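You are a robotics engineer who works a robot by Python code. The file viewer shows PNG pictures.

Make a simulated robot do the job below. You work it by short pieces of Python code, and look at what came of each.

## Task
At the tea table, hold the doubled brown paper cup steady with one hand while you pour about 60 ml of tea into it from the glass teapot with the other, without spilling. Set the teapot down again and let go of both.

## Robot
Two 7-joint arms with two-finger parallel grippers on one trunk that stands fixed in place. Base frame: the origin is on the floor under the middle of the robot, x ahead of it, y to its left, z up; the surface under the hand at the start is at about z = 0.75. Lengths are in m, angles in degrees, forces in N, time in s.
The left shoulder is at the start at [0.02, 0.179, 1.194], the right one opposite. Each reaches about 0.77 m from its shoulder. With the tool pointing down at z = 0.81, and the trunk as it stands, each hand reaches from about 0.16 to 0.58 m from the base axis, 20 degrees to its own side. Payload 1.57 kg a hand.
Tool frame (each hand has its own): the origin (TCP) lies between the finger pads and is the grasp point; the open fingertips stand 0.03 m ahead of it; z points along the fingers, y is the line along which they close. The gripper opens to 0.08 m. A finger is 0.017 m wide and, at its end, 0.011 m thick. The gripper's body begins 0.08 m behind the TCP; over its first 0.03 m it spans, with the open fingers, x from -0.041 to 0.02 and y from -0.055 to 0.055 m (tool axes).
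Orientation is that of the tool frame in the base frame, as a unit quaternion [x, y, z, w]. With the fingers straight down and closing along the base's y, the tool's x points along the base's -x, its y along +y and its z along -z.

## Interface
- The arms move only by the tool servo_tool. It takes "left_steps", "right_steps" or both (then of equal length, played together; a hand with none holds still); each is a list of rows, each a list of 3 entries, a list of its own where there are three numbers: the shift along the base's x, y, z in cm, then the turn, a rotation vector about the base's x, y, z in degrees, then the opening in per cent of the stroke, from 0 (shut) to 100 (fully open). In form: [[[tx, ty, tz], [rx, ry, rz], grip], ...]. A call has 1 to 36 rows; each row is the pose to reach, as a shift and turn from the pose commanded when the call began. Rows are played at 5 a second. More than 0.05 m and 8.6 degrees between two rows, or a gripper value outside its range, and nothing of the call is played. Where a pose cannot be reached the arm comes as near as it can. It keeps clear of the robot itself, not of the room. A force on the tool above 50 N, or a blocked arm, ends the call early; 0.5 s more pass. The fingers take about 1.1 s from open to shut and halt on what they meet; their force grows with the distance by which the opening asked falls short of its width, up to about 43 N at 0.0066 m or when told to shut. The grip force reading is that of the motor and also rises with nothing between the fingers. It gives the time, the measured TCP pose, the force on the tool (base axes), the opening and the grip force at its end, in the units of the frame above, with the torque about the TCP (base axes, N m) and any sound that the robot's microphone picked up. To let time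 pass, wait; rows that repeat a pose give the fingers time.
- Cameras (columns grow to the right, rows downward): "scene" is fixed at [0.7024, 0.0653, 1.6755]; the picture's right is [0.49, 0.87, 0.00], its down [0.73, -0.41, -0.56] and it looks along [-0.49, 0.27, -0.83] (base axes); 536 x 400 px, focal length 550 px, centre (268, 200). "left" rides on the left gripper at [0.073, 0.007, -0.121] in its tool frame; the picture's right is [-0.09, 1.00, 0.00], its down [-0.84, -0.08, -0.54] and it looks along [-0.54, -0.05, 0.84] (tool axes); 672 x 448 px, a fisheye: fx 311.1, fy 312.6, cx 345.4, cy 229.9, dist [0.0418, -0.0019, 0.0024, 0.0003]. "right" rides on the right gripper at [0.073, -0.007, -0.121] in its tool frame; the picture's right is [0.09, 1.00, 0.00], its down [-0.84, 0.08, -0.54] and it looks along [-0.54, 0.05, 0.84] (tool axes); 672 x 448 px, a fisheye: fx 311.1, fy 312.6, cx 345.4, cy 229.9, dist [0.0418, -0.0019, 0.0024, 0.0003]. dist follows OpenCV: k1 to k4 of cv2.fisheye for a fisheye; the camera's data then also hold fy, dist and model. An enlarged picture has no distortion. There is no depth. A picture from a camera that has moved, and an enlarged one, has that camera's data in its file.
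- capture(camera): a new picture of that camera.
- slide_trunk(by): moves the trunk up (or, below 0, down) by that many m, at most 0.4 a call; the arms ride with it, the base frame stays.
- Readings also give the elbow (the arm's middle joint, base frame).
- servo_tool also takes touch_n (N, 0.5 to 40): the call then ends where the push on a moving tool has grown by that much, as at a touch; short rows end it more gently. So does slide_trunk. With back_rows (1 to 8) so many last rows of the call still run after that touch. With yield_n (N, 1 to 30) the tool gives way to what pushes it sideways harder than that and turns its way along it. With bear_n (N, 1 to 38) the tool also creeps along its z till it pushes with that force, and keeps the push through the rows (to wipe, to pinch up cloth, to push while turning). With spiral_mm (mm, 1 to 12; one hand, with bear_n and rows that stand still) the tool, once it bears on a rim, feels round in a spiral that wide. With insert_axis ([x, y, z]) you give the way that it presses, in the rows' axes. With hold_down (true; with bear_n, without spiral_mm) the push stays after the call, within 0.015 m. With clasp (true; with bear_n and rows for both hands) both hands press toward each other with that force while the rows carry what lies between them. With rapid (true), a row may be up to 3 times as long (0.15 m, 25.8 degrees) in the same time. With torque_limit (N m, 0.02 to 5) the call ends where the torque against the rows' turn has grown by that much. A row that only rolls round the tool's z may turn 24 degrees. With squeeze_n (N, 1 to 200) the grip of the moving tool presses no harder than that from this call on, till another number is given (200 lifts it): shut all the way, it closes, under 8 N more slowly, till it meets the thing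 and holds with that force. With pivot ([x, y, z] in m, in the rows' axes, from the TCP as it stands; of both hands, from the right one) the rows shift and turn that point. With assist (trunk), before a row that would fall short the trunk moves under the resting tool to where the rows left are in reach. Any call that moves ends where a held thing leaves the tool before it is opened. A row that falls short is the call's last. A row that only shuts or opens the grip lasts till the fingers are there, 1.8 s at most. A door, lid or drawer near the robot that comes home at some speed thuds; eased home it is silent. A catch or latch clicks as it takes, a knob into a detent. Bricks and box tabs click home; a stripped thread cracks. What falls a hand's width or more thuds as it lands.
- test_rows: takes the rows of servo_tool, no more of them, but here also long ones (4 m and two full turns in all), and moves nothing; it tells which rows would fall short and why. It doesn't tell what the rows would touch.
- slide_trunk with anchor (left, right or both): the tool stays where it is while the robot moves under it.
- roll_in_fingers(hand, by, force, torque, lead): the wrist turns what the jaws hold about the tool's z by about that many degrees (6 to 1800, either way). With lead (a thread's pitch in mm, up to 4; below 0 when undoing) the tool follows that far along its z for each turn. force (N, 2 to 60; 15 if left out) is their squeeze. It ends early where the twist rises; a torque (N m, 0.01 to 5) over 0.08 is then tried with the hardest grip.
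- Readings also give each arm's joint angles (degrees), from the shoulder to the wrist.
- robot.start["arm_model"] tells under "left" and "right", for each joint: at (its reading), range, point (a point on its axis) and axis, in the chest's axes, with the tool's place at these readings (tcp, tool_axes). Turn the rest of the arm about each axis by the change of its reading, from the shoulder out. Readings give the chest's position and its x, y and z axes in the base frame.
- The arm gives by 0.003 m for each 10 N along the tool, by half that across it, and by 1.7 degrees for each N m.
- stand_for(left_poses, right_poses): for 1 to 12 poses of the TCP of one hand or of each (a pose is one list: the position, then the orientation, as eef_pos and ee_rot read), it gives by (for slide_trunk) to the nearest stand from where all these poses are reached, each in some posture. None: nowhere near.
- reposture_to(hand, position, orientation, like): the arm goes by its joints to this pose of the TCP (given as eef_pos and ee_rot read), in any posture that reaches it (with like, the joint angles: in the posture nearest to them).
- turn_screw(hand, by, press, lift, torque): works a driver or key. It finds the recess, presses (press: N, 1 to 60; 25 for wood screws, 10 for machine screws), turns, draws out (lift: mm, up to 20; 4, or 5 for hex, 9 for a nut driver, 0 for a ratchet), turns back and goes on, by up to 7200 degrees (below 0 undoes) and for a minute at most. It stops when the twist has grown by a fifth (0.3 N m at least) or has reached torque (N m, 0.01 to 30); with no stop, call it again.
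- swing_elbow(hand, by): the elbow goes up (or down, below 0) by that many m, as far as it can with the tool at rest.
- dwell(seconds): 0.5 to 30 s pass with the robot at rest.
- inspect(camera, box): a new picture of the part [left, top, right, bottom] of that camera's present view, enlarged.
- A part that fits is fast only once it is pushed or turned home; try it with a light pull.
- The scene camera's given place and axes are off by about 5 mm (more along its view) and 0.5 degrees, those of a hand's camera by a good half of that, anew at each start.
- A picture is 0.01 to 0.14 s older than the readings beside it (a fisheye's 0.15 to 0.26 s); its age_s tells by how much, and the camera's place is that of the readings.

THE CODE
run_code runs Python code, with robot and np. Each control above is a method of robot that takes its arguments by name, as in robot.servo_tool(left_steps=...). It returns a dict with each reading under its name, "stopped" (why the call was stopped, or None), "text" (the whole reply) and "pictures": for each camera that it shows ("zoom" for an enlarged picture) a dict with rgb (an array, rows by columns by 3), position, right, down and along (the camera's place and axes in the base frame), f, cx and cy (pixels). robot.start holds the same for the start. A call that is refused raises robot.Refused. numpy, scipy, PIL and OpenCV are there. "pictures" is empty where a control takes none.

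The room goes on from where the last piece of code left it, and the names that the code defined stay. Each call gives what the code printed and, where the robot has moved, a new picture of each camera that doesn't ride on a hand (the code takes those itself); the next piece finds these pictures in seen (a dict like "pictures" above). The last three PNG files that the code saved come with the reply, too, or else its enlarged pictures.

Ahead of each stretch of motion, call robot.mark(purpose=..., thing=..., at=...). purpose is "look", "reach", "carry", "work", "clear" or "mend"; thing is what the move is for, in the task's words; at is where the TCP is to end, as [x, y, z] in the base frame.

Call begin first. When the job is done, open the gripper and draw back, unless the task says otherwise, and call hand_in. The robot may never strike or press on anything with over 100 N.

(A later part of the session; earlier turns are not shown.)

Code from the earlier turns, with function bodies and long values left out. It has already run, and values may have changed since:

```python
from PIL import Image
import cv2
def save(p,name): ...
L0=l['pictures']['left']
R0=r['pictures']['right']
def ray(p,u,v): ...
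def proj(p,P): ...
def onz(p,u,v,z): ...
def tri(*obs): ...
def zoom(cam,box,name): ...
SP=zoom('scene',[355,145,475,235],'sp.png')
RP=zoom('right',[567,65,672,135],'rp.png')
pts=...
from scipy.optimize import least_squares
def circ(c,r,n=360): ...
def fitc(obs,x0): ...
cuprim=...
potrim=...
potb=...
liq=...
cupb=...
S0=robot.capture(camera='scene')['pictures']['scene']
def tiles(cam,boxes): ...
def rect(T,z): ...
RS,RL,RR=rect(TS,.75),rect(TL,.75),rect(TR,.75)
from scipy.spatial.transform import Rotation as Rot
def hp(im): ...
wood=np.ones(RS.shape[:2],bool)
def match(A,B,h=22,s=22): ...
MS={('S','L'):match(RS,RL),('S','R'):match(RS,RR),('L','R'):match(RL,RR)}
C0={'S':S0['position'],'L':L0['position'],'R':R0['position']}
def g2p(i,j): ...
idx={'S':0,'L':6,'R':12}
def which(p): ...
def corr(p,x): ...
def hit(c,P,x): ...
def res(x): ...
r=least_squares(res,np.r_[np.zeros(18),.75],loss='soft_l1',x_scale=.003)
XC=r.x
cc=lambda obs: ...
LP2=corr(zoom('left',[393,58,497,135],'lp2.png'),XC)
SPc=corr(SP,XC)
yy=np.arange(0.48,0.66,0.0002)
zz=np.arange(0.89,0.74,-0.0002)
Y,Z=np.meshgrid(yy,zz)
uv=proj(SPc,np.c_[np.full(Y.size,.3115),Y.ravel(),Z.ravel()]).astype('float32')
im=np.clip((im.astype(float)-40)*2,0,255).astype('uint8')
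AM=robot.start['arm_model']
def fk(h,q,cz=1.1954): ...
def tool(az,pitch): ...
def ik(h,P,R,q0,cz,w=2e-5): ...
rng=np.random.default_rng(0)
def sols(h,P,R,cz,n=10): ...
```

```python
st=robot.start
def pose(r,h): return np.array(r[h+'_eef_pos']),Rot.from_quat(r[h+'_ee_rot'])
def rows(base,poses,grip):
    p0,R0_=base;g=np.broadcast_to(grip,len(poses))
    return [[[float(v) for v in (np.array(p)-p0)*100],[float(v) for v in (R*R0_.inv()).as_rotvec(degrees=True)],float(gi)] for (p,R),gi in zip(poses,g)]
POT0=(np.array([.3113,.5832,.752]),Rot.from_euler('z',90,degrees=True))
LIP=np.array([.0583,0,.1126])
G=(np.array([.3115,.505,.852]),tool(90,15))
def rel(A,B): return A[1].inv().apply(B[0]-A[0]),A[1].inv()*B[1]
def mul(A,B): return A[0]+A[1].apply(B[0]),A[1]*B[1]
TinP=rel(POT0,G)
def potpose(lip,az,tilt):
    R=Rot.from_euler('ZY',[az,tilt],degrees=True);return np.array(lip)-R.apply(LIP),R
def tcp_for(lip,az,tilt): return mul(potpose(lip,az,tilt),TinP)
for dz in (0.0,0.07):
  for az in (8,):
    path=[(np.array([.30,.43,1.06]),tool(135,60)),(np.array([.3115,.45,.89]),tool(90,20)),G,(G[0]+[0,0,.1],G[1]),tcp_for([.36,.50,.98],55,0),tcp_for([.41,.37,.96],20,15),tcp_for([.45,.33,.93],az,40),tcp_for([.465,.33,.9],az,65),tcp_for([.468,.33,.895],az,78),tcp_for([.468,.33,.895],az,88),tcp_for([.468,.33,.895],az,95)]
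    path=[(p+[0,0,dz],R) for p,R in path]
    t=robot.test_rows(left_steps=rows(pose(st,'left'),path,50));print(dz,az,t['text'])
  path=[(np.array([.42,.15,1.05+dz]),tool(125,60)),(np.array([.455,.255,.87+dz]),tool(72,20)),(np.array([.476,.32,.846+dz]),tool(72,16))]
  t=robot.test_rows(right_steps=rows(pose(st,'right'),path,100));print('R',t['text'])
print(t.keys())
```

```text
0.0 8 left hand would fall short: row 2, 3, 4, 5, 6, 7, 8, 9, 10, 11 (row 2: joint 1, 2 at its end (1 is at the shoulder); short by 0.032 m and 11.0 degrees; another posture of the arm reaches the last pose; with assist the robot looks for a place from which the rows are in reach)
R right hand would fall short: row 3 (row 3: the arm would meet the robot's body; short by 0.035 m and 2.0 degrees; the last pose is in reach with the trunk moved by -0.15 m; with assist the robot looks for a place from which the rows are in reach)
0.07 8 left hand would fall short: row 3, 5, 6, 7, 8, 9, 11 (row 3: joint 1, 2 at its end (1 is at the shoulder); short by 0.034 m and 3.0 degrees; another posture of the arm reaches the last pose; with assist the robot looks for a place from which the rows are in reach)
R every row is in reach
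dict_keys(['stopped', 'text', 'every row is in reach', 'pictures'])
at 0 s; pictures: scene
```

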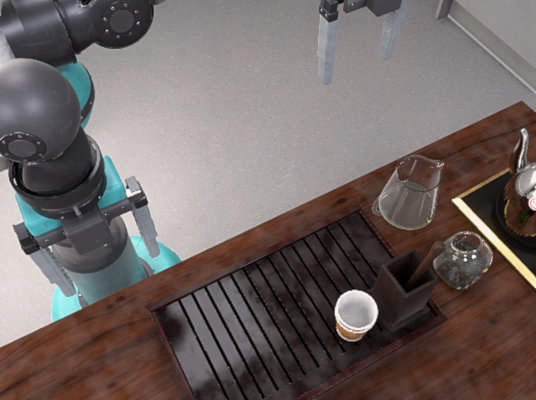

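```python
import time
def rod(a,th):
    K=np.array([[0,-a[2],a[1]],[a[2],0,-a[0]],[-a[1],a[0],0]]);return np.eye(3)+np.sin(th)*K+(1-np.cos(th))*K@K
AX={h:[np.array(a)/np.linalg.norm(a) for a in AM[h]['axis']] for h in AM};PT={h:np.array(AM[h]['point']) for h in AM}
def fk(h,q,cz=1.1954,jac=False):
    m=AM[h];R=np.eye(3);t=np.array([0,0,cz]);P=[];A=[]
    for i in range(7):
        a=AX[h][i];p=PT[h][i];P.append(R@p+t);A.append(R@a)
        Ri=rod(a,np.radians(q[i]-m['at'][i]));t=t+R@(p-Ri@p);R=R@Ri
    o=(R@np.array(m['tcp'])+t,R@np.array(m['tool_axes']).T,np.array(P))
    return o+(np.array(A),) if jac else o
def swv(P):
    S,E,W=P[1],P[3],P[5];d=(W-S)/np.linalg.norm(W-S);u=np.array([0,0,-1.]);u-=d*(u@d);u/=np.linalg.norm(u);v=np.cross(d,u)
    return np.degrees(np.arctan2((E-S)@v,(E-S)@u))
def iks(h,P,R,sw,q,cz):
    q=np.array(q,float);Rm=R.as_matrix()
    for it in range(40):
        p,r,Ps,A=fk(h,q,cz,True);J=np.r_[np.cross(A,p-Ps).T,A.T]
        e=np.r_[P-p,Rot.from_matrix(Rm@r.T).as_rotvec()];s=swv(Ps);es=(sw-s+180)%360-180
        if np.linalg.norm(e)<1e-3 and abs(es)<.5:break
        n=np.linalg.svd(J)[2][-1];ds=(swv(fk(h,q+n,cz)[2])-s+180)%360-180
        d=np.degrees(np.linalg.pinv(J)@e)+n*es/ds;q+=d*min(1,20/abs(d).max())
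    return (q+180)%360-180
LO,HI=np.array(AM['left']['range']).T
def marg(q):
    m=np.minimum(q-LO,HI-q);return m.min(),m.argmin()+1
def flip(q):
    q=q.copy();q[4]+=180;q[6]+=180;q[5]*=-1;return (q+180)%360-180
def fmap(path,cz,sws=range(-30,181,15)):
    print('sw  ',' '.join('%6d'%s for s in sws));oa=[];ob=[];q0=np.array([4,5,20,105,-65,-78,-115.])
    for P,R in path:
        q=q0=iks('left',P,R,sws[0],q0,cz);a=[];b=[]
        for s in sws:
            q=iks('left',P,R,s,q,cz);w=q.copy()
            if w[1]>90: w[0]+=180;w[2]+=180;w[1]=180-w[1];w=(w+180)%360-180
            if w[5]>0:w=flip(w)
            a.append('%3d/j%d'%marg(w));b.append('%3d/j%d'%marg(flip(w)))
        oa.append(' '.join(a));ob.append(' '.join(b))
    for n,o in(('A',oa),('B',ob)):
        for i,l in enumerate(o):print(n,'%2d'%i,l)
az=8
path=[(np.array([.3115,.45,.89]),tool(90,20)),G,(G[0]+[0,0,.1],G[1]),tcp_for([.36,.50,.98],55,0),tcp_for([.41,.37,.96],20,15),tcp_for([.45,.33,.93],az,40),tcp_for([.465,.33,.9],az,65),tcp_for([.468,.33,.895],az,78),tcp_for([.468,.33,.895],az,88),tcp_for([.468,.33,.895],az,95)]
t0=time.time();fmap(path,1.1154);print(time.time()-t0)
# pot volume vs tilt (first model)
def potgrid(zb=.003,rb=.0535,rt=.0395,H=.119):
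    g=np.arange(-.056,.0561,.001);z=np.arange(zb+.0005,H,.001);X,Y,Z=np.meshgrid(g,g,z,indexing='ij')
    r=rb+(rt-rb)*np.clip(Z-.008,0,1)/(H-.008);k=np.hypot(X,Y)<r;return np.c_[X[k],Y[k],Z[k]]
PG=potgrid()
for t in range(60,100,3):
    up=np.array([-np.sin(np.radians(t)),0,np.cos(np.radians(t))])
    print(t,[((PG@up)<np.array(l)@up).sum()/1000 for l in (LIP,[.045,0,.075],[.043,0,.09])])
```

```text
sw      -30    -15      0     15     30     45     60     75     90    105    120    135    150    165    180
A  0   2/j2  13/j2  24/j6  12/j6   2/j6  -6/j6 -13/j6 -16/j6 -14/j6  -9/j6  -1/j6 -10/j3 -22/j3 -31/j3 -26/j3
A  1   5/j2  15/j2  25/j2  28/j6  18/j6   9/j6   1/j6  -2/j6  -4/j6  -2/j6   2/j6  -5/j3 -20/j3 -30/j3 -25/j3
A  2   7/j2  17/j2  25/j4  18/j6   8/j6   0/j6  -7/j6 -11/j6 -11/j6  -7/j6  -6/j3 -22/j3 -32/j3 -26/j3 -18/j3
A  3 -10/j4 -10/j4 -10/j4 -10/j4 -10/j4 -10/j4 -10/j4 -10/j4 -10/j4 -10/j4 -20/j3 -29/j3 -31/j3 -26/j3 -22/j3
A  4 -22/j4 -22/j4 -22/j4 -22/j4 -22/j4 -22/j4 -22/j4 -22/j4 -22/j4 -51/j1 -81/j1 -102/j1 -22/j4 -22/j4 -22/j4
A  5 -29/j6 -33/j6 -31/j6 -23/j6 -12/j6   0/j6   2/j4   2/j4 -67/j1 -88/j1 -97/j1 -103/j1 -109/j1  -8/j1  -2/j3
A  6 -27/j6 -35/j6 -37/j6 -33/j6 -24/j6 -13/j6  -1/j6  10/j6  23/j6   6/j3 -12/j3 -25/j3 -30/j3 -21/j3 -13/j3
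A  7 -26/j6 -33/j6 -36/j6 -33/j6 -27/j6 -18/j6  -8/j6   1/j6  11/j6  21/j6   2/j3 -12/j3 -26/j3 -28/j3 -17/j3
A  8 -24/j6 -29/j6 -31/j6 -30/j6 -26/j6 -20/j6 -13/j6  -6/j6   1/j6   8/j6   8/j7  -4/j3 -18/j3 -32/j3 -20/j3
A  9 -19/j6 -21/j6 -22/j6 -22/j6 -20/j6 -17/j6 -14/j6 -10/j6  -6/j6  -2/j6  -2/j7  -5/j7 -11/j3 -26/j3 -24/j3
B  0   2/j2  13/j2  24/j6  12/j6   2/j6  -6/j6 -13/j6 -16/j6 -14/j6  -9/j6  -1/j6 -10/j3 -22/j3 -31/j3 -26/j3
B  1   5/j2  15/j2  25/j2  28/j6  18/j6   9/j6   1/j6  -2/j6 -15/j5  -2/j6   2/j6  -5/j3 -20/j3 -30/j3 -25/j3
B  2   7/j2  17/j2  25/j4  18/j6   8/j6   0/j6  -7/j6 -11/j6 -11/j6  -7/j6  -6/j3 -22/j3 -32/j3 -26/j3 -18/j3
B  3 -10/j4 -10/j4 -10/j4 -10/j4 -10/j4 -10/j4 -10/j4 -10/j4 -10/j4 -15/j5 -20/j3 -29/j3 -31/j3 -26/j3 -22/j3
B  4 -22/j4 -22/j4 -22/j4 -22/j4 -22/j4 -22/j4 -22/j4 -22/j4 -22/j4 -51/j1 -81/j1 -102/j1 -22/j4 -22/j4 -22/j4
B  5 -29/j6 -33/j6 -31/j6 -23/j6 -12/j6   0/j6   2/j4   2/j4 -67/j1 -88/j1 -97/j1 -103/j1 -109/j1  -8/j1  -2/j3
B  6 -27/j6 -35/j6 -37/j6 -33/j6 -24/j6 -13/j6  -1/j6  10/j6  23/j6   6/j3 -12/j3 -25/j3 -30/j3 -21/j3 -13/j3
B  7 -26/j6 -33/j6 -36/j6 -33/j6 -27/j6 -18/j6  -8/j6   1/j6  11/j6  21/j6   2/j3 -12/j3 -26/j3 -28/j3 -17/j3
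B  8 -24/j6 -29/j6 -31/j6 -30/j6 -26/j6 -20/j6 -13/j6  -6/j6   1/j6   8/j6  12/j3  -4/j3 -18/j3 -32/j3 -20/j3
B  9 -19/j6 -21/j6 -22/j6 -22/j6 -20/j6 -17/j6 -14/j6 -10/j6  -6/j6  -2/j6   1/j6   3/j3 -11/j3 -26/j3 -24/j3
0.22585010528564453
60 [np.float64(177.764), np.float64(124.714), np.float64(193.658)]
63 [np.float64(143.935), np.float64(108.414), np.float64(169.187)]
66 [np.float64(113.241), np.float64(93.719), np.float64(146.816)]
69 [np.float64(85.826), np.float64(79.935), np.float64(125.64)]
72 [np.float64(61.902), np.float64(67.146), np.float64(105.991)]
75 [np.float64(41.36), np.float64(55.408), np.float64(87.757)]
78 [np.float64(24.571), np.float64(44.56), np.float64(70.849)]
81 [np.float64(11.675), np.float64(34.656), np.float64(55.292)]
84 [np.float64(3.385), np.float64(25.577), np.float64(40.981)]
87 [np.float64(0.108), np.float64(17.597), np.float64(28.438)]
90 [np.float64(0.0), np.float64(11.983), np.float64(19.057)]
93 [np.float64(0.0), np.float64(4.743), np.float64(7.83)]
96 [np.float64(0.0), np.float64(0.781), np.float64(1.425)]
99 [np.float64(0.0), np.float64(0.373), np.float64(0.192)]
at 0 s; pictures: none, as the robot has not moved
```

```python
p_,R_,P_,A_=fk('left',np.zeros(7),0,True);print(p_,R_,P_,A_,sep='\n')
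p_,R_,P_,A_=fk('right',np.zeros(7),0,True);print(p_,R_,P_,A_,sep='\n')
a=zoom('scene',[0,100,260,310],'a.png');b=zoom('left',[0,0,330,130],'b.png');c=zoom('left',[0,250,140,448],'c.png')
```

```text
[ 0.02   0.179 -0.77 ]
[[-1. -0. -0.]
 [-0.  1. -0.]
 [ 0. -0. -1.]]
[[ 0.02   0.113  0.   ]
 [ 0.02   0.179  0.   ]
 [ 0.02   0.179 -0.087]
 [ 0.048  0.179 -0.291]
 [ 0.02   0.179 -0.377]
 [ 0.02   0.179 -0.56 ]
 [ 0.02   0.179 -0.615]]
[[ 0. -1.  0.]
 [ 1.  0.  0.]
 [-0.  0.  1.]
 [-0. -1.  0.]
 [ 0.  0.  1.]
 [-0. -1.  0.]
 [ 0.  0.  1.]]
[ 0.02  -0.179 -0.77 ]
[[-1.  0.  0.]
 [ 0.  1.  0.]
 [-0.  0. -1.]]
[[ 0.02  -0.113  0.   ]
 [ 0.02  -0.179  0.   ]
 [ 0.02  -0.179 -0.087]
 [ 0.048 -0.179 -0.291]
 [ 0.02  -0.179 -0.377]
 [ 0.02  -0.179 -0.56 ]
 [ 0.02  -0.179 -0.615]]
[[ 0. -1.  0.]
 [-1.  0.  0.]
 [ 0.  0. -1.]
 [-0. -1. -0.]
 [-0.  0. -1.]
 [-0. -1. -0.]
 [ 0.  0. -1.]]
a.png (400, 536, 3) {'position': array([0.702, 0.065, 1.675]), 'right': array([0.487, 0.873, 0.   ]), 'down': array([ 0.726, -0.405, -0.556]), 'along': array([-0.485,  0.271, -0.831]), 'f': 1046.7, 'cx': 510.5, 'cy': 190.5, 'age_s': 0.04}
b.png (672, 672, 3) {'position': array([0.22 , 0.415, 1.34 ]), 'right': array([0.09 , 0.996, 0.002]), 'down': array([ 0.836, -0.077,  0.543]), 'along': array([ 0.541, -0.048, -0.84 ]), 'f': 320.9, 'cx': 688.2, 'cy': 688.2, 'age_s': 0.202}
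c.png (672, 672, 3) {'position': array([0.22 , 0.415, 1.34 ]), 'right': array([0.09 , 0.996, 0.002]), 'down': array([ 0.836, -0.077,  0.543]), 'along': array([ 0.541, -0.048, -0.84 ]), 'f': 324.6, 'cx': 695.9, 'cy': -24.2, 'age_s': 0.202}
at 0 s; pictures: a.png, b.png, c.png
```

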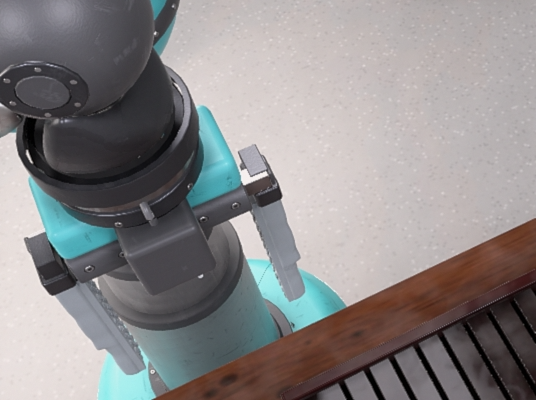

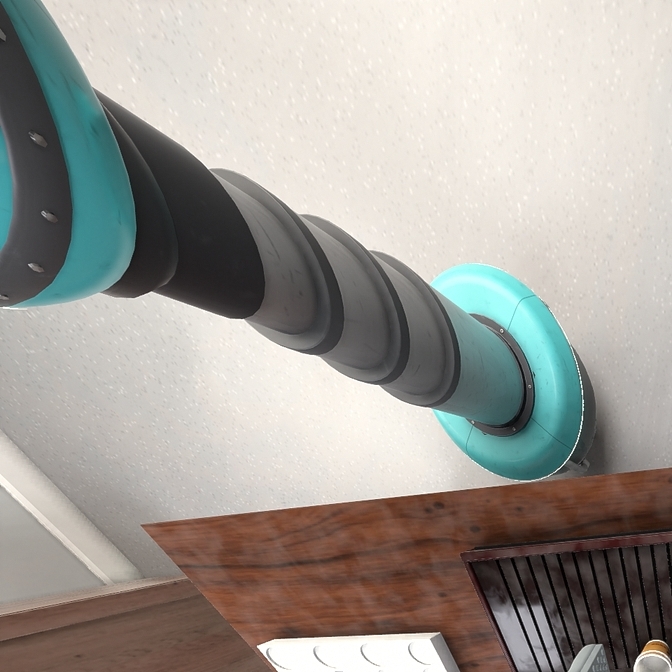

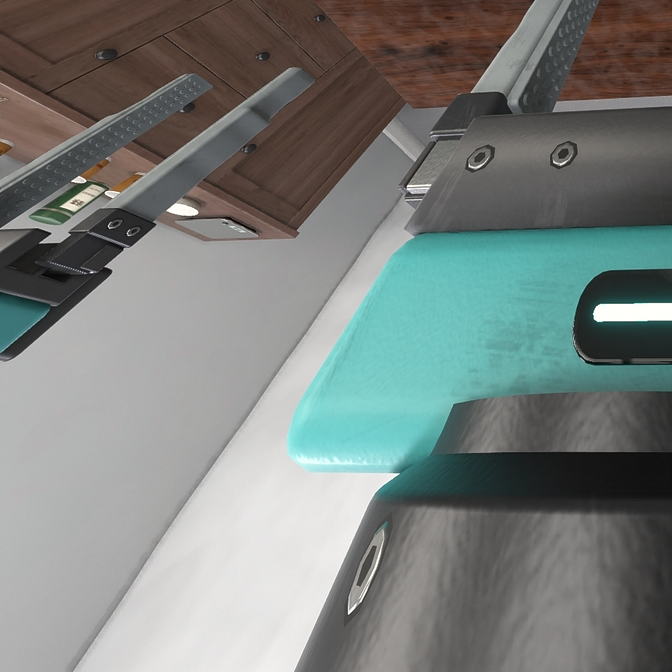

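```python
SW=np.arange(-40,181,5.)
def Ryv(t):
    c,s=np.cos(t),np.sin(t);o=np.zeros(t.shape+(3,3));o[...,0,0]=c;o[...,0,2]=s;o[...,2,0]=-s;o[...,2,2]=c;o[...,1,1]=1;return o
nrm=lambda v:v/np.linalg.norm(v,axis=-1,keepdims=True)
def aik(P,Rm,cz):
    S=np.array([.02,.1792,cz]);W=P-.21*Rm[:,:,2]-S;D=np.linalg.norm(W,axis=1)
    e=np.array([.028,0,-.291]);f=np.array([-.028,0,-.269]);le,lf=np.linalg.norm(e),np.linalg.norm(f)
    q4=np.arccos(np.clip((D**2-le**2-lf**2)/(2*le*lf),-1,1))+np.arctan2(.028,.291)+np.arctan2(.028,.269)
    R4=Ryv(-q4);w=nrm(e+R4@f);eu=nrm(e-w*(w@e)[:,None]);Lm=np.stack([w,eu,np.cross(w,eu)],-1)
    d=nrm(W);u=nrm(np.array([0,0,-1.])+d*d[:,2:]);v=np.cross(d,u);s=np.radians(SW)
    E=u[:,None]*np.cos(s)[None,:,None]+v[:,None]*np.sin(s)[None,:,None];dd=np.broadcast_to(d[:,None],E.shape)
    Rs=np.stack([dd,E,np.cross(dd,E)],-1)@Lm.transpose(0,2,1)[:,None]
    q2=np.arcsin(-Rs[...,1,2]);q1=-np.arctan2(Rs[...,0,2],Rs[...,2,2]);q3=np.arctan2(Rs[...,1,0],Rs[...,1,1])
    Rw=(Rs@R4[:,None]).transpose(0,1,3,2)@(Rm@np.diag([-1,1,-1]))[:,None]
    b=np.arccos(np.clip(Rw[...,2,2],-1,1));q5=np.arctan2(Rw[...,1,2],Rw[...,0,2]);q7=np.arctan2(Rw[...,2,1],-Rw[...,2,0])
    return np.degrees(np.stack([q1,q2,q3,np.broadcast_to(q4[:,None],q1.shape),q5,-b,q7],-1)),Rs@e+S
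def flipv(Q):
    Q=Q.copy();Q[...,4]+=180;Q[...,6]+=180;Q[...,5]*=-1;return (Q+180)%360-180
Q,E=aik(G[0][None],G[1].as_matrix()[None],1.125);print(Q[0,8],fk('left',Q[0,8],1.125)[0])
th=np.linspace(0,2*np.pi,24,endpoint=False)
POTPTS=np.vstack([np.c_[r*np.cos(th),r*np.sin(th),np.full(24,z)] for r,z in((.02,0),(.04,0),(.054,0),(.0555,.008),(.053,.03),(.05,.055),(.047,.08),(.044,.1),(.042,.119))]+[LIP[None]])
BOX={'tray':([.283,.05,.7],[.547,.479,.811]),'holder':([.45,.39,.7],[.513,.453,.926]),'stick':([.473,.43,.7],[.497,.47,.992]),'jar':([.41,.55,.7],[.51,.65,.86]),'kettle':([.29,.72,.7],[.6,.9,1.0])}
def dbox(P,b):
    lo,hi=map(np.array,b);d=np.maximum(lo-P,P-hi);return np.linalg.norm(np.maximum(d,0),axis=-1)+np.minimum(d.max(-1),0)
from scipy.interpolate import CubicSpline,PchipInterpolator
from scipy.ndimage import maximum_filter1d
CEN=np.array([0,0,.05])
def cpose(V):
    R=Rot.from_euler('ZY',V[:,3:5],degrees=True);return V[:,:3]-R.apply(CEN),R
def lip2v(lip,az,t):
    p,R=potpose(lip,az,t);return np.r_[p+R.apply(CEN),az,t]
def evalpath(K,cz,br,n=30,T=None,full=False):
    T=T or TinP
    V=PchipInterpolator(np.linspace(0,1,len(K)),K)(np.linspace(0,1,n));p,R=cpose(V)
    Q,E=aik(p+R.apply(T[0]),(R*T[1]).as_matrix(),cz)
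    if br=='B':Q=flipv(Q)
    MM=np.minimum(Q-LO,HI-Q);M=MM.min(-1)
    b=M[0]
    for i in range(1,n):b=np.minimum(maximum_filter1d(b,5,mode='nearest'),M[i])
    PP=np.einsum('nij,kj->nki',R.as_matrix(),POTPTS)+p[:,None]
    cl=np.min([dbox(PP,b_).min(1) for b_ in BOX.values()],0)
    if full:return V,Q,E,MM,cl
    ln=np.linalg.norm(np.diff(V*[1,1,1,.002,.002],axis=0),axis=1)
    return b.max(),cl,np.sqrt((ln**2).sum()*n)
def opt(cz,br,az,iters=22):
    A=np.array([.3113,.5832,.90,90,0]);B=lip2v([.44,.325,.955],az,50)
    mu=np.array([A+(B-A)*s for s in(.25,.5,.75)]);sd=np.tile([.04,.04,.03,15,10],(3,1)).astype(float);best=(-1e9,)
    for it in range(iters):
        X=mu+sd*rng.standard_normal((60,3,5));X[...,4]=np.clip(X[...,4],0,46);sc=[]
        for x in X:
            K=np.vstack([A,x,B]);m,cl,ln=evalpath(K,cz,br);s=min(m,20)-2000*max(0,.022-cl[:-3].min())-50*ln;sc.append(s)
            if s>best[0]:best=(s,m,cl.min(),ln,K)
        el=X[np.argsort(sc)[-10:]];sd=.7*np.sqrt(((el-mu)**2).mean(0))+.3*sd;mu=el.mean(0)
    return best
RES={}
for br in 'AB':
    t0=time.time();RES[br]=b=opt(1.1154,br,6);print(br,np.array(b[:4]),time.time()-t0);print(b[4])
    V,Q,E,MM,cl=evalpath(b[4],1.1154,br,n=12,full=True)
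    for i in range(12):
        M=MM[i].min(-1);k=M.argmax();print(''.join('#' if m>8 else '+' if m>2 else str(j+1) for m,j in zip(M,MM[i].argmin(-1))),Q[i,k].round(),E[i,k])
```

```text
[   4.882    2.056   22.783  105.323  -67.182  -74.918 -116.731] [0.312 0.505 0.851]
A [-5.195 15.661  0.023  0.417] 4.652377605438232
[[ 0.311  0.583  0.9   90.     0.   ]
 [ 0.337  0.595  0.888 62.191 19.225]
 [ 0.35   0.505  0.939 39.349 36.359]
 [ 0.356  0.413  0.954 19.508 44.394]
 [ 0.355  0.316  0.959  6.    50.   ]]
2++############++6666666666666663333333333333 [  14.    6.   22.  118.  -63.  -84. -137.] [0.113 0.218 0.841]
777++############++++++++++++3333333333333333 [  13.    8.   30.  126.  -44.  -84. -151.] [0.107 0.231 0.841]
#+77777++#################+111111133333333333 [   9.   19.   34.  128.  -22.  -93. -156.] [0.086 0.288 0.852]
###++7777++##############111111111111111+++++ [ 45.  -3.  61. 127. -28. -86. 152.] [0.236 0.187 0.919]
###+++7777+++++#########111111111111111111++# [ -28.   63.   50.  126.   37.  -94. -126.] [-0.018  0.448  1.006]
6666666666666666++#####111111111111111111111+ [ -37.   71.   62.  125.   54.  -95. -127.] [-0.012  0.463  1.052]
66666666666666666++####1111111111111111111111 [ -37.   75.   64.  125.   64.  -97. -131.] [-0.001  0.467  1.067]
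666666666666666666+####1111111111111111111511 [ -33.   78.   63.  124.   71.  -98. -134.] [0.01  0.469 1.076]
666666666666666666++###1111111111111111111511 [ -49.   82.   77.  125.   78.  -95. -135.] [0.013 0.471 1.101]
6666666666666666666+###1111111111111111111511 [ -30.   85.   60.  126.   82.  -96. -136.] [0.031 0.471 1.106]
6666666666666666666++##1111111111111111111511 [  25.   86.    6.  127.   85.  -99. -135.] [0.053 0.47  1.111]
66666666666666666666+####11111111111111111111 [  96.   85.  -67.  128.   90.  -96. -132.] [0.068 0.467 1.132]
B [-20.144  -2.817   0.035   0.347] 4.7816455364227295
[[ 0.311  0.583  0.9   90.     0.   ]
 [ 0.329  0.518  0.919 70.209 14.259]
 [ 0.341  0.45   0.935 48.623 28.371]
 [ 0.346  0.388  0.947 26.842 38.849]
 [ 0.355  0.316  0.959  6.    50.   ]]
2++############++6666666556666663333333333333 [ 14.   6.  22. 118. 117.  84.  43.] [0.113 0.218 0.841]
2++###########++66666655566666333333333333333 [ 19.  -6.  30. 127. 121.  78.  24.] [0.14  0.163 0.849]
2++#########++6666665555666663333333333333333 [ 26. -13.  35. 135. 127.  78.   7.] [0.168 0.131 0.868]
2++++++++++666666555566666+133333333333333333 [ 36. -18.  41. 140. 132.  82. -11.] [0.202 0.107 0.898]
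444444466666665556666666441111111113333333333 [ 44. -18.  44. 143. 134.  92. -25.] [0.231 0.107 0.926]
444666666666566666666644411111111111111333333 [ 49. -14.  44. 143. 134. 105. -34.] [0.25  0.127 0.943]
666666666666666666666444111111111111111111111 [ -12.   73.   36.  143. -130.  110.   72.] [0.027 0.463 1.044]
66666666666666666666++++111111111111111111115 [  -6.   72.   36.  141. -123.  111.   64.] [0.034 0.46  1.037]
6666666666666666666+++++111111111111111111151 [  -4.   74.   37.  139. -114.  108.   59.] [0.038 0.463 1.049]
6666666666666666666++++1111111111111111111111 [  -5.   80.   37.  136. -105.  103.   56.] [0.039 0.468 1.078]
6666666666666666666++###111111111111111111111 [ 13.  85.  17. 132. -97.  99.  52.] [0.05  0.47  1.105]
66666666666666666666+####11111111111111111111 [ 96.  85. -67. 128. -90.  96.  48.] [0.068 0.467 1.132]
at 0 s; pictures: none, as the robot has not moved
```

```python
for azr in (66,72,78):
  for dz in (.04,.06,.08,.1):
    path=[(np.array([.42,.15,1.02+dz]),tool(125,60)),(np.array([.455,.255,.87+dz]),tool(azr,20)),(np.array([.476,.322,.844+dz]),tool(azr,16))]
    t=robot.test_rows(right_steps=rows(pose(st,'right'),path,100));print(azr,dz,t['text'][:130])
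cz=1.1954-.08
PRE=(np.array([.3115,.44,.89]),tool(90,17))
Q,E=aik(PRE[0][None],PRE[1].as_matrix()[None],cz)
for k in(8,10,12):print(SW[k],Q[0,k].round(),E[0,k])
q1=Q[0,10];q0=np.array(st['left_joint angles'])
for s in np.linspace(0,1,11):
    p,R,Ps=fk('left',q0+(q1-q0)*s,cz);print(round(s,1),p,R[:,2],Ps[5],Ps[3])
print(fk('right',st['right_joint angles'],cz)[2])
# handle azimuth
HC=np.array([(0.541,0.851),(0.53,0.855),(0.52,0.856),(0.51,0.853),(0.50,0.845),(0.495,0.83),(0.495,0.815),(0.50,0.80),(0.51,0.789),(0.52,0.784),(0.53,0.78)])
HP=np.c_[np.full(len(HC),.3115),HC]
def over(p,sets,name,gain=1):
    im=np.clip(np.asarray(p['rgb'])*float(gain),0,255).astype('uint8').copy()
    for P,c in zip(sets,[(0,255,0),(255,0,0),(0,128,255),(255,255,0),(255,0,255),(0,255,255)]*3):
        for u,v in proj(p,P):
            if abs(u)<3000 and abs(v)<3000: cv2.circle(im,(int(round(u)),int(round(v))),1,c,-1)
    Image.fromarray(im).save(name)
sets=[HP,circ([.3112,.5832,.871],.0415,40),np.array([[.3112,.6415,.8646]])]
over(LP2,sets,'o1.png');over(corr(RP,XC),sets,'o2.png')
```

```text
66 0.04 every row is in reach
66 0.06 every row is in reach
66 0.08 every row is in reach
66 0.1 every row is in reach
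72 0.04 right hand would fall short: row 3 (row 3: the arm would meet the robot's body; short by 0.018 m and 1.0 degrees; the last pose is
72 0.06 every row is in reach
72 0.08 every row is in reach
72 0.1 every row is in reach
78 0.04 right hand would fall short: row 3 (row 3: the arm would meet the robot's body; short by 0.023 m and 1.0 degrees; the last pose is
78 0.06 right hand would fall short: row 3 (row 3: the arm is stretched; short by 0.013 m and 1.0 degrees; the last pose is in reach with 
78 0.08 every row is in reach
78 0.1 every row is in reach
0.0 [   6.    1.   12.  117.  -70.  -90. -125.] [0.075 0.191 0.829]
10.0 [   4.    9.    6.  117.  -65.  -98. -121.] [0.069 0.229 0.832]
20.0 [   4.   18.    0.  117.  -59. -106. -117.] [0.066 0.267 0.84 ]
0.0 [0.293 0.408 1.142] [-0.001 -0.    -1.   ] [0.293 0.408 1.352] [0.037 0.428 1.268]
0.1 [0.305 0.463 1.088] [ 0.032  0.128 -0.991] [0.298 0.436 1.296] [0.04  0.453 1.217]
0.2 [0.317 0.505 1.036] [ 0.066  0.255 -0.965] [0.303 0.451 1.239] [0.044 0.467 1.162]
0.3 [0.329 0.533 0.988] [ 0.103  0.378 -0.92 ] [0.308 0.454 1.181] [0.048 0.47  1.106]
0.4 [0.341 0.549 0.946] [ 0.139  0.493 -0.859] [0.311 0.445 1.127] [0.053 0.463 1.05 ]
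0.5 [0.35  0.552 0.913] [ 0.17   0.6   -0.781] [0.314 0.426 1.077] [0.057 0.444 0.997]
0.6 [0.356 0.545 0.889] [ 0.189  0.698 -0.691] [0.316 0.398 1.034] [0.06  0.416 0.948]
0.7 [0.356 0.528 0.875] [ 0.187  0.784 -0.592] [0.317 0.364 0.999] [0.064 0.379 0.906]
0.8 [0.35  0.504 0.871] [ 0.158  0.858 -0.489] [0.316 0.324 0.973] [0.066 0.334 0.871]
0.9 [0.335 0.474 0.876] [ 0.095  0.917 -0.388] [0.315 0.282 0.957] [0.068 0.284 0.846]
1.0 [0.312 0.44  0.889] [-0.     0.956 -0.292] [0.312 0.239 0.951] [0.07  0.229 0.831]
[[ 0.02  -0.113  1.115]
 [ 0.02  -0.179  1.115]
 [ 0.1   -0.191  1.149]
 [ 0.288 -0.19   1.233]
 [ 0.34  -0.125  1.269]
 [ 0.399  0.038  1.327]
 [ 0.399  0.038  1.272]]
at 0 s; pictures: scene, o1.png, o2.png
```

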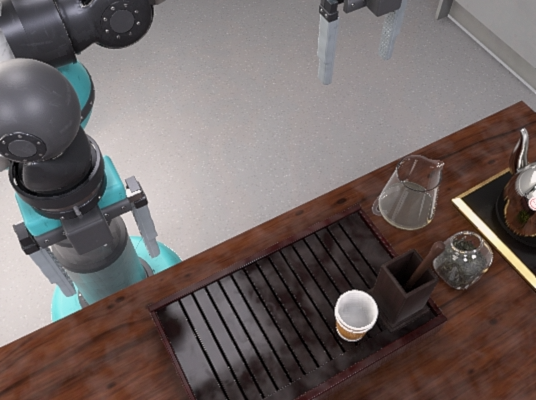

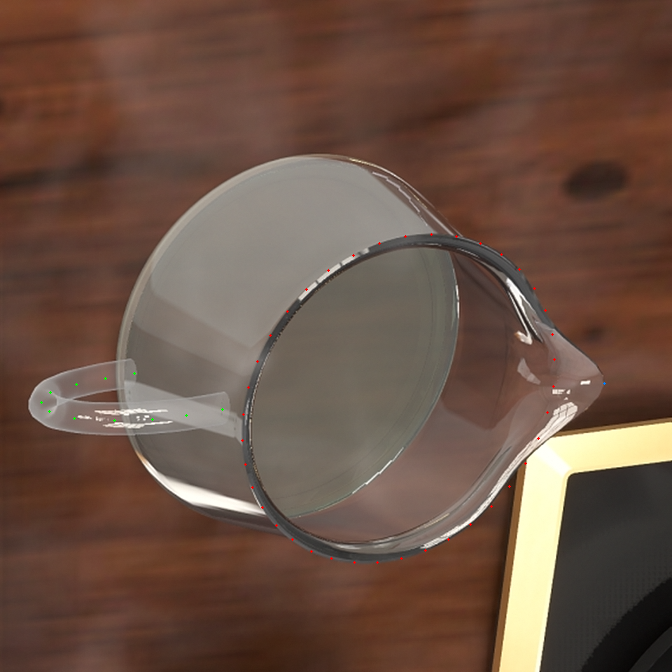

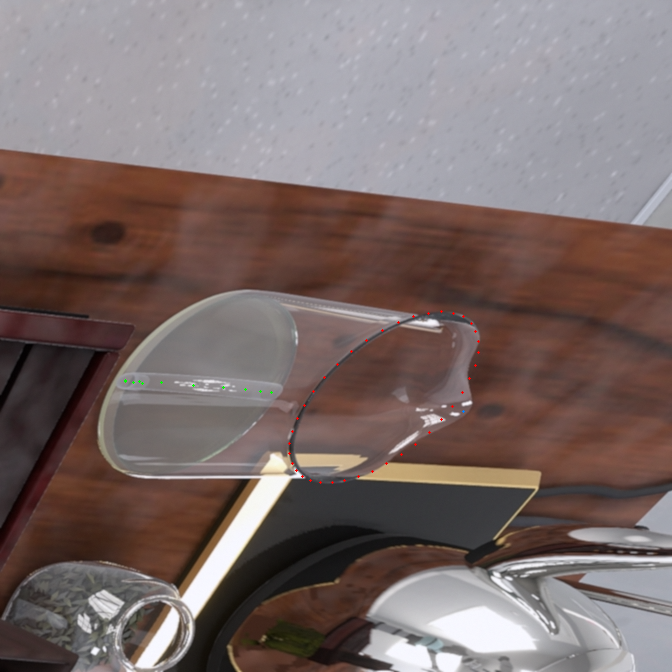

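```python
np.set_printoptions(precision=4,suppress=True,linewidth=150)
PRE=(np.array([.3115,.445,.958]),tool(90,15))
Q,E=aik(PRE[0][None],PRE[1].as_matrix()[None],1.1954);q1=Q[0,10]
for s in np.linspace(.4,1,7):
    p,R,Ps=fk('left',q0+(q1-q0)*s);print(round(s,1),p+.03*R[:,2])
robot.mark(purpose='reach',thing='handle of the glass teapot',at=[.3115,.503,.853])
r=robot.reposture_to(hand='left',position=PRE[0].tolist(),orientation=PRE[1].as_quat().tolist(),like=q1.tolist());print(r['text'])
L1=robot.capture(camera='left')['pictures']['left'];save(L1,'l1.png');r1=r
def zat(cam,full,P,half,name=None):
    u,v=proj(full,P)[0];h,w=full['rgb'].shape[:2]
    u=np.clip(u,half,w-half);v=np.clip(v,half,h-half)
    p=robot.inspect(camera=cam,box=[int(u-half),int(v-half),int(u+half),int(v+half)])['pictures']['zoom']
    if name:save(p,name)
    return p
L1z=zat('left',L1,[.3112,.575,.82],100,'l1z.png')
if r['stopped'] is None and np.linalg.norm(pose(r,'left')[0]-PRE[0])<.01:
    r=robot.slide_trunk(by=-.07);print(r['text']);r2=r
    L2=robot.capture(camera='left')['pictures']['left'];save(L2,'l2.png')
    L2z=zat('left',L2,[.3112,.575,.82],110,'l2z.png')
```

```text
0.4 [0.3454 0.5696 0.9968]
0.5 [0.3544 0.5775 0.9637]
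0.6 [0.3594 0.5739 0.9403]
0.7 [0.3587 0.5602 0.9274]
0.8 [0.351 0.538 0.925]
0.9 [0.3353 0.5088 0.9326]
1.0 [0.3118 0.4741 0.9495]
clock: 5.6
left_eef_pos: [0.3116, 0.4445, 0.9586]
left_ee_rot: [0.56, 0.561, 0.431, -0.432]
left_force: [0.7, 0.4, 0.0]
left_wrist_torque: [-0.01, -0.01, -0.01]
left_finger_gap: 0.0798
left_grip_force: 0.0
left_joint angles: [101.6, -23.4, 146.8, 114.7, 100.3, -36.8, 2.7]
left_elbow: [0.296, 0.0781, 1.2248]
right_eef_pos: [0.3992, 0.0375, 1.1956]
right_ee_rot: [0.0, 1.0, 0.0, 0.0]
right_force: [0.4, -0.6, 0.2]
right_wrist_torque: [-0.01, 0.01, 0.02]
right_finger_gap: 0.0801
right_grip_force: 0.1
right_joint angles: [112.8, 7.5, -80.0, 72.5, -71.4, 108.5, -110.0]
right_elbow: [0.2859, -0.1878, 1.3113]
trunk travel left (down, up): [-0.247, 0.323]
chest position: [0.0002, -0.0002, 1.1951]
chest axes: [[1.0, 0.0, 0.0], [0.0, 1.0, 0.0], [0.0, 0.0, 1.0]]
clock: 7.0
left_eef_pos: [0.3127, 0.4453, 0.8888]
left_ee_rot: [0.56, 0.561, 0.431, -0.432]
left_force: [0.2, -1.1, 0.1]
left_wrist_torque: [-0.02, 0.0, 0.01]
left_finger_gap: 0.0798
left_grip_force: 0.1
left_joint angles: [101.4, -23.4, 146.6, 114.7, 100.2, -36.7, 2.9]
left_elbow: [0.2947, 0.0793, 1.1552]
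right_eef_pos: [0.399, 0.0389, 1.1248]
right_ee_rot: [0.0, 1.0, 0.0, 0.0]
right_force: [1.2, 0.0, 0.0]
right_wrist_torque: [0.01, -0.03, 0.01]
right_finger_gap: 0.0801
right_grip_force: 0.0
right_joint angles: [112.7, 7.5, -79.9, 72.5, -71.5, 108.4, -110.0]
right_elbow: [0.2862, -0.1897, 1.241]
trunk travel left (down, up): [-0.177, 0.393]
chest position: [-0.0006, 0.0001, 1.1261]
chest axes: [[1.0, 0.0, 0.0001], [0.0, 1.0, 0.0], [-0.0001, 0.0, 1.0]]
at 7 s; pictures: scene, l1z.png, l2.png, l2z.png
```

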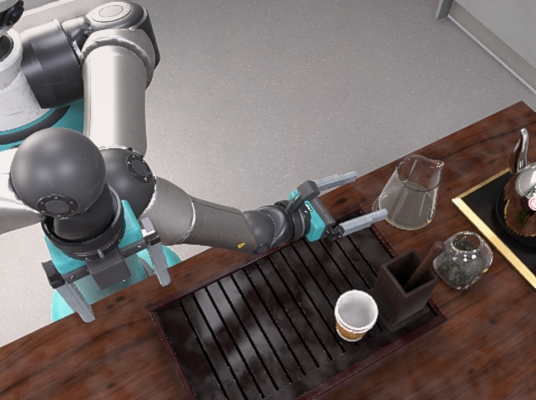

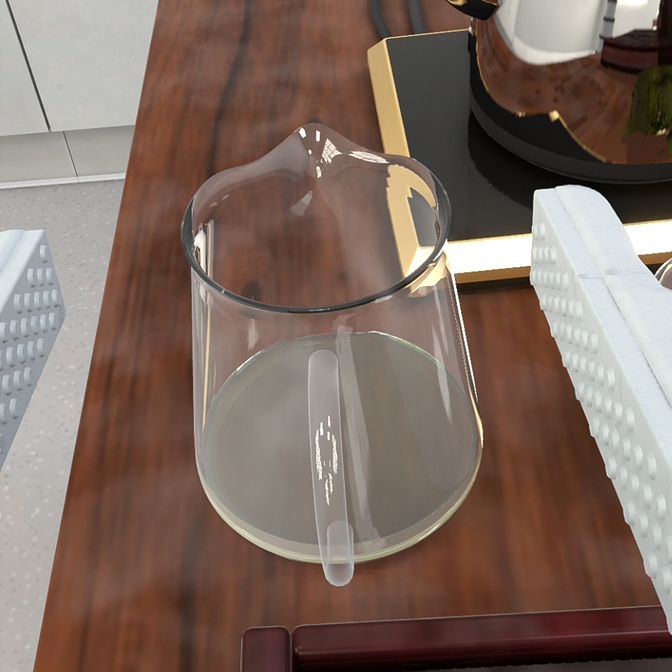

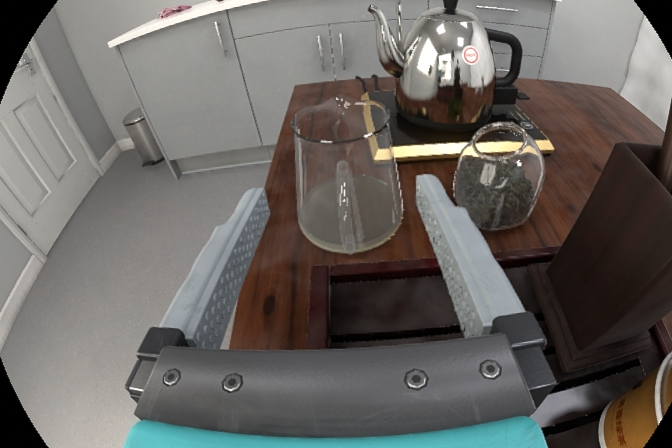

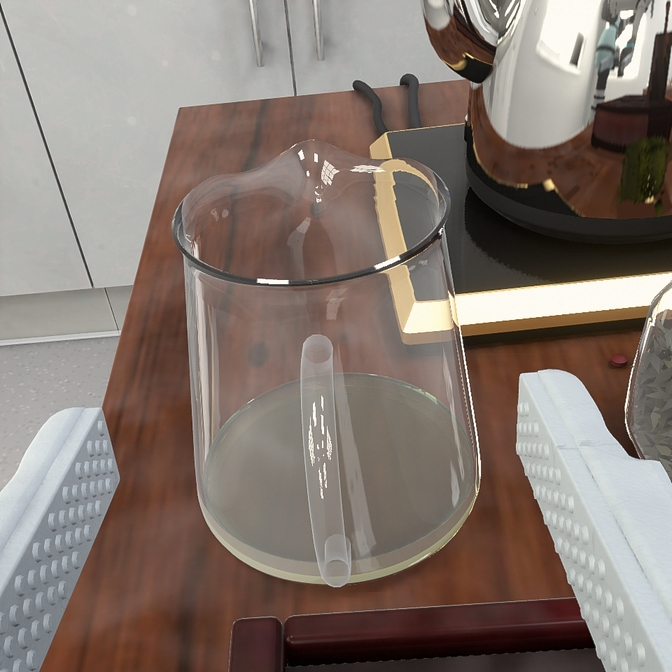

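```python
np.set_printoptions(precision=3,suppress=True,linewidth=170)
cz=1.1261
def kpath(K,n):
    V=PchipInterpolator(np.linspace(0,1,len(K)),K)(np.linspace(0,1,n));p,R=cpose(V)
    return [mul((p[i],R[i]),TinP) for i in range(n)]
def pourpath(az): return [tcp_for([.46,.33,.915],az,60),tcp_for([.467,.331,.9],az,70),tcp_for([.468,.331,.895],az,80),tcp_for([.468,.331,.895],az,86)]
KA=RES['A'][4]
KS={'A':KA,'B':RES['B'][4]}
for n,K in KS.items():
    path=[G]+kpath(K,9)+pourpath(6)
    print(n,robot.test_rows(left_steps=rows(pose(r,'left'),path,50))['text'])
SW=np.arange(-200,141,5.)
def show(path):
    Q,E=aik(np.array([p for p,_ in path]),np.array([R.as_matrix() for _,R in path]),cz)
    print(''.join(('%-10d'%s) for s in SW[::10]))
    for br in 'AB':
        if br=='B':Q=flipv(Q)
        MM=np.minimum(Q-LO,HI-Q)
        for i in range(len(path)):
            M=MM[i].min(-1);k=M[:30].argmax();print(''.join('#' if m>8 else '+' if m>2 else str(j+1) for m,j in zip(M,MM[i].argmin(-1))),br,i+1,Q[i,k].round(),E[i,k])
show([G]+kpath(KA,9)+pourpath(6))
```

```text
A left hand would fall short: row 7, 10, 11 (row 7: joint 1 at its end (1 is at the shoulder); short by 0.038 m and 11.0 degrees; another posture of the arm reaches the last pose; with assist the robot looks for a place from which the rows are in reach)
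B left hand would fall short: row 9, 10, 11, 12, 13, 14 (row 9: the arm would meet the robot's body; short by 0.022 m and 9.0 degrees; another posture of the arm reaches the last pose; with assist the robot looks for a place from which the rows are in reach)
-200      -150      -100      -50       0         50        100       
33333333333333+++2222252222222222++###############+++66666666666+++33 A 1 [ 90. -16. 138. 105.  95. -31.   9.] [0.305 0.117 1.104]
333333333333++++22222222222222222++############++66666666666666633333 A 2 [111. -15. 141. 117.  84. -34.   5.] [0.295 0.123 1.207]
3333333333++####+++22222222222277777++######################113333333 A 3 [113. -11. 132. 126.  25. -32.  48.] [0.294 0.146 1.224]
3++++++################++##########+77777+###############+11111111111 A 4 [129.   5. 130. 127.  -5. -38.  44.] [0.257 0.225 1.292]
11++###############################+++7777+++++#########1111111111111 A 5 [147.  10. 128. 126. -32. -26.  44.] [0.189 0.251 1.354]
1111++######################++6666666666666666666+#####11111111111111 A 6 [150.   0. 123. 125. -78. -28.  82.] [0.178 0.204 1.371]
11511++##########+++++####++6666666666666666666666+####11111111111111 A 7 [149.  -5. 121. 125. -93. -38.  91.] [0.182 0.176 1.37 ]
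115111++#####+++++++++++++666666666666666666666666++###11111111111111 A 8 [ 155.   -7.  126.  126. -106.  -37.   95.] [0.156 0.166 1.384]
115111++###+++2222222222226666666666666666666666666+###+1111111111111 A 9 [ 159.  -11.  131.  128. -113.  -39.   99.] [0.143 0.144 1.389]
1153111++++22222222222222226666666666666666666666666+####311111111111 A 10 [ 162.  -15.  138.  129. -118.  -40.  105.] [0.126 0.121 1.392]
333533333+#++2222222222222266666666666666666666666666+######+33333333 A 11 [ 150.  -13.  139.  114. -129.  -47.  120.] [0.182 0.131 1.364]
333353333++##+++22222222222666666666666666666666666666++######+333333 A 12 [ 140.  -12.  136.   98. -138.  -60.  133.] [0.22  0.139 1.335]
3333333333+#####++++++++++666666666666666666666666666666++######+3333 A 13 [ 130.   -9.  133.   79. -142.  -76.  141.] [0.254 0.155 1.3  ]
3333333333+###########++6666666666666666666666666666666666++#####+333 A 14 [ 123.   -6.  129.   65. -142.  -87.  145.] [0.274 0.169 1.271]
333333333333377777772222222222222++###############+++66655555666+++33 B 1 [  95.  -10.  145.  105.  -91.   39. -171.] [0.31  0.144 1.126]
333333333777777772272222222222222++############++66666665566666633333 B 2 [ 101.  -23.  129.  117.  -91.   21. -174.] [0.294 0.084 1.163]
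3333377333++###+555552222222222++##############++55555555555113333333 B 3 [ 116.   -8.  135.  126. -151.   34. -140.] [0.289 0.16  1.238]
3+++77555555555++######++##########++++555555555555555++++11111111111 B 4 [ 55. -11.  71. 127. 149.  73. -38.] [0.262 0.147 0.965]
11+5555###########################++5555555555+#########1111111111111 B 5 [ 143.    7.  126.  126.  143.   29. -128.] [0.203 0.239 1.346]
1117++######################++6666666665666666666+#####11111111111111 B 6 [150.   0. 123. 125. 102.  28. -98.] [0.178 0.204 1.371]
11111++##########+++++####++6666666666666666666666+####11111111111111 B 7 [149.  -5. 121. 125.  87.  38. -89.] [0.182 0.176 1.37 ]
111111++#####+++++++++++++666666666666666666666666++###11111111111111 B 8 [155.  -7. 126. 126.  74.  37. -85.] [0.156 0.166 1.384]
111111++###+++2222222222226666666666666666666666666+###+1111111111111 B 9 [159. -11. 131. 128.  67.  39. -81.] [0.143 0.144 1.389]
1133111++++22222222222222226666666666666666666666666+####311111111111 B 10 [162. -15. 138. 129.  62.  40. -75.] [0.126 0.121 1.392]
333333333+#++2222222222222266666666666666666666666666+######+33333333 B 11 [150. -13. 139. 114.  51.  47. -60.] [0.182 0.131 1.364]
333333333++##+++22222222222666666666666666666666666666++######+333333 B 12 [140. -12. 136.  98.  42.  60. -47.] [0.22  0.139 1.335]
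3333333333+#####++++++++++666666666666666666666666666666++######+3333 B 13 [130.  -9. 133.  79.  38.  76. -39.] [0.254 0.155 1.3  ]
3333333333+###########++6666666666666666666666666666666666++#####+333 B 14 [123.  -6. 129.  65.  38.  87. -35.] [0.274 0.169 1.271]
at 7 s; pictures: scene
```

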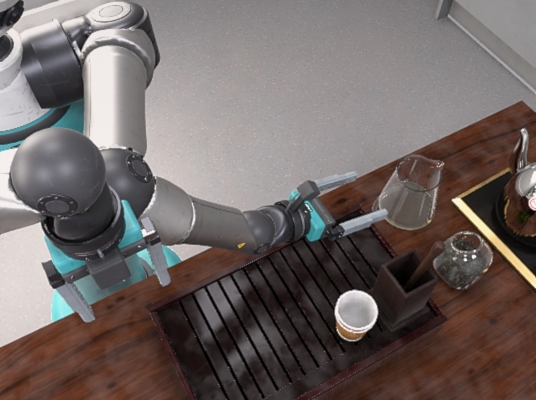

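```python
np.set_printoptions(precision=4,suppress=True,linewidth=170)
def camR(p): return np.c_[p['right'],p['down'],p['along']]
MOUNT={'left':np.r_[camR(L0).T@XC[6:9],camR(L0).T@XC[9:12]],'right':np.r_[camR(R0).T@XC[12:15],camR(R0).T@XC[15:18]],'scene':np.r_[camR(S0).T@XC[0:3],camR(S0).T@XC[3:6]]}
def fix(p,h,m=None):
    m=MOUNT[h] if m is None else m
    C=camR(p);q=dict(p);q['position']=p['position']+C@m[:3];C=C@Rot.from_rotvec(m[3:]).as_matrix()
    q['right'],q['down'],q['along']=C.T;return q
sets=[HP,circ([.3112,.5832,.871],.0415,40),np.array([[.3112,.6415,.8646],[.3453,.6703,.761],[.2837,.4778,.8093]]),circ([.3113,.5832,.7706],.052,40),circ([.3113,.5832,.7596],.0552,40)]
def fingers(r,h):
    p,R=pose(r,h);g=r[h+'_finger_gap']/2
    return p+R.apply([[x,y,z] for x in(-.0085,.0085) for y in(-g,g) for z in(.03,.02,.01,0,-.01,-.02)])
over(fix(L1z,'left'),sets+[fingers(r1,'left')],'o1.png');over(fix(L2z,'left'),sets+[fingers(r2,'left')],'o2.png')
S2=zoom('scene',[270,140,450,275],'s2.png');over(fix(S2,'scene'),sets+[fingers(r2,'left')],'s2.png')
```

```text
s2.png (400, 536, 3) {'position': array([0.7024, 0.0653, 1.6755]), 'right': array([0.4871, 0.8733, 0.    ]), 'down': array([ 0.7261, -0.405 , -0.5556]), 'along': array([-0.4852,  0.2707, -0.8314]), 'f': 1628.1, 'cx': -4.6, 'cy': 177.8, 'age_s': 0.075}
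at 7 s; pictures: o1.png, o2.png, s2.png
```

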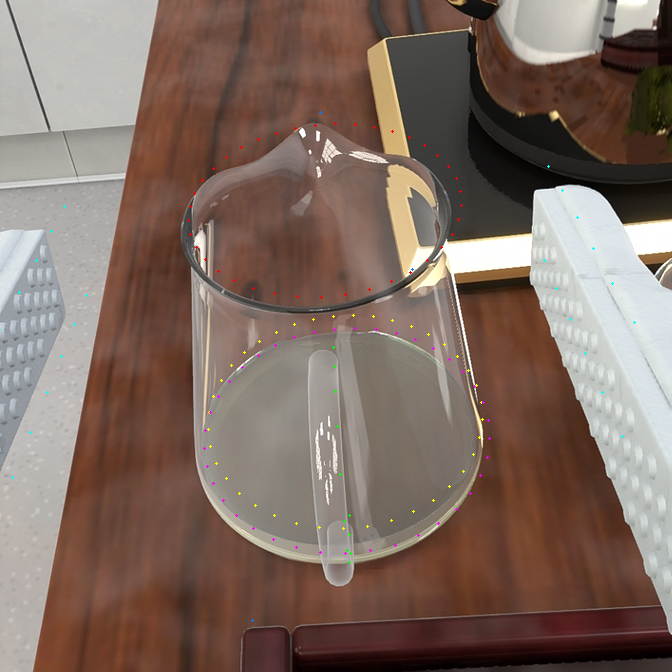

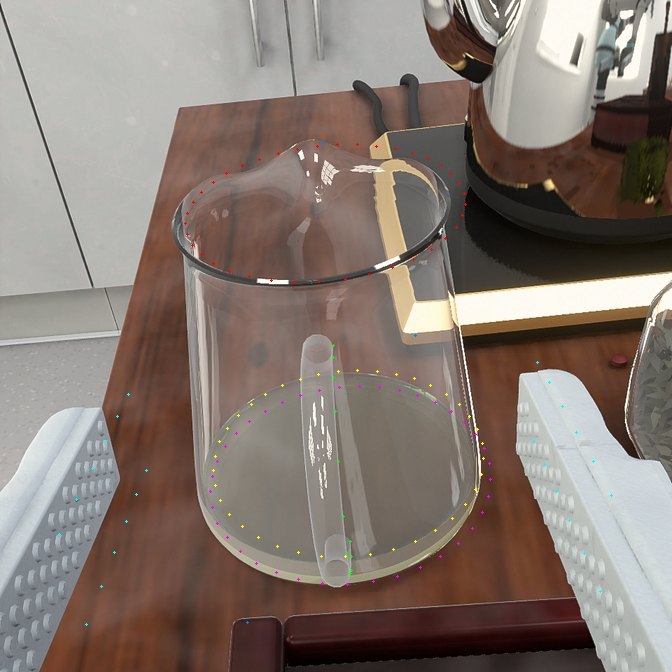

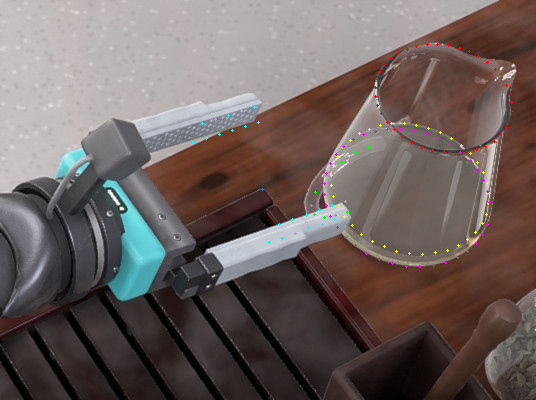

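```python
SF=zoom('scene',[325,160,415,227],'sf.png')
RF=robot.inspect(camera='right',box=[235,100,450,280])['pictures']['zoom'];over(RF,[fingers(r2,'right')],'rf.png')
SF2=zoom('scene',[50,225,200,337],'sf2.png');over(fix(SF2,'scene'),[fingers(r2,'right')],'sf2.png')
```

```text
sf.png (400, 536, 3) {'position': array([0.7024, 0.0653, 1.6755]), 'right': array([0.4871, 0.8733, 0.    ]), 'down': array([ 0.7261, -0.405 , -0.5556]), 'along': array([-0.4852,  0.2707, -0.8314]), 'f': 3272.6, 'cx': -339.5, 'cy': 238.7, 'age_s': 0.075}
sf2.png (400, 536, 3) {'position': array([0.7024, 0.0653, 1.6755]), 'right': array([0.4871, 0.8733, 0.    ]), 'down': array([ 0.7261, -0.405 , -0.5556]), 'along': array([-0.4852,  0.2707, -0.8314]), 'f': 1962.5, 'cx': 778.7, 'cy': -89.3, 'age_s': 0.075}
at 7 s; pictures: sf.png, rf.png, sf2.png
```

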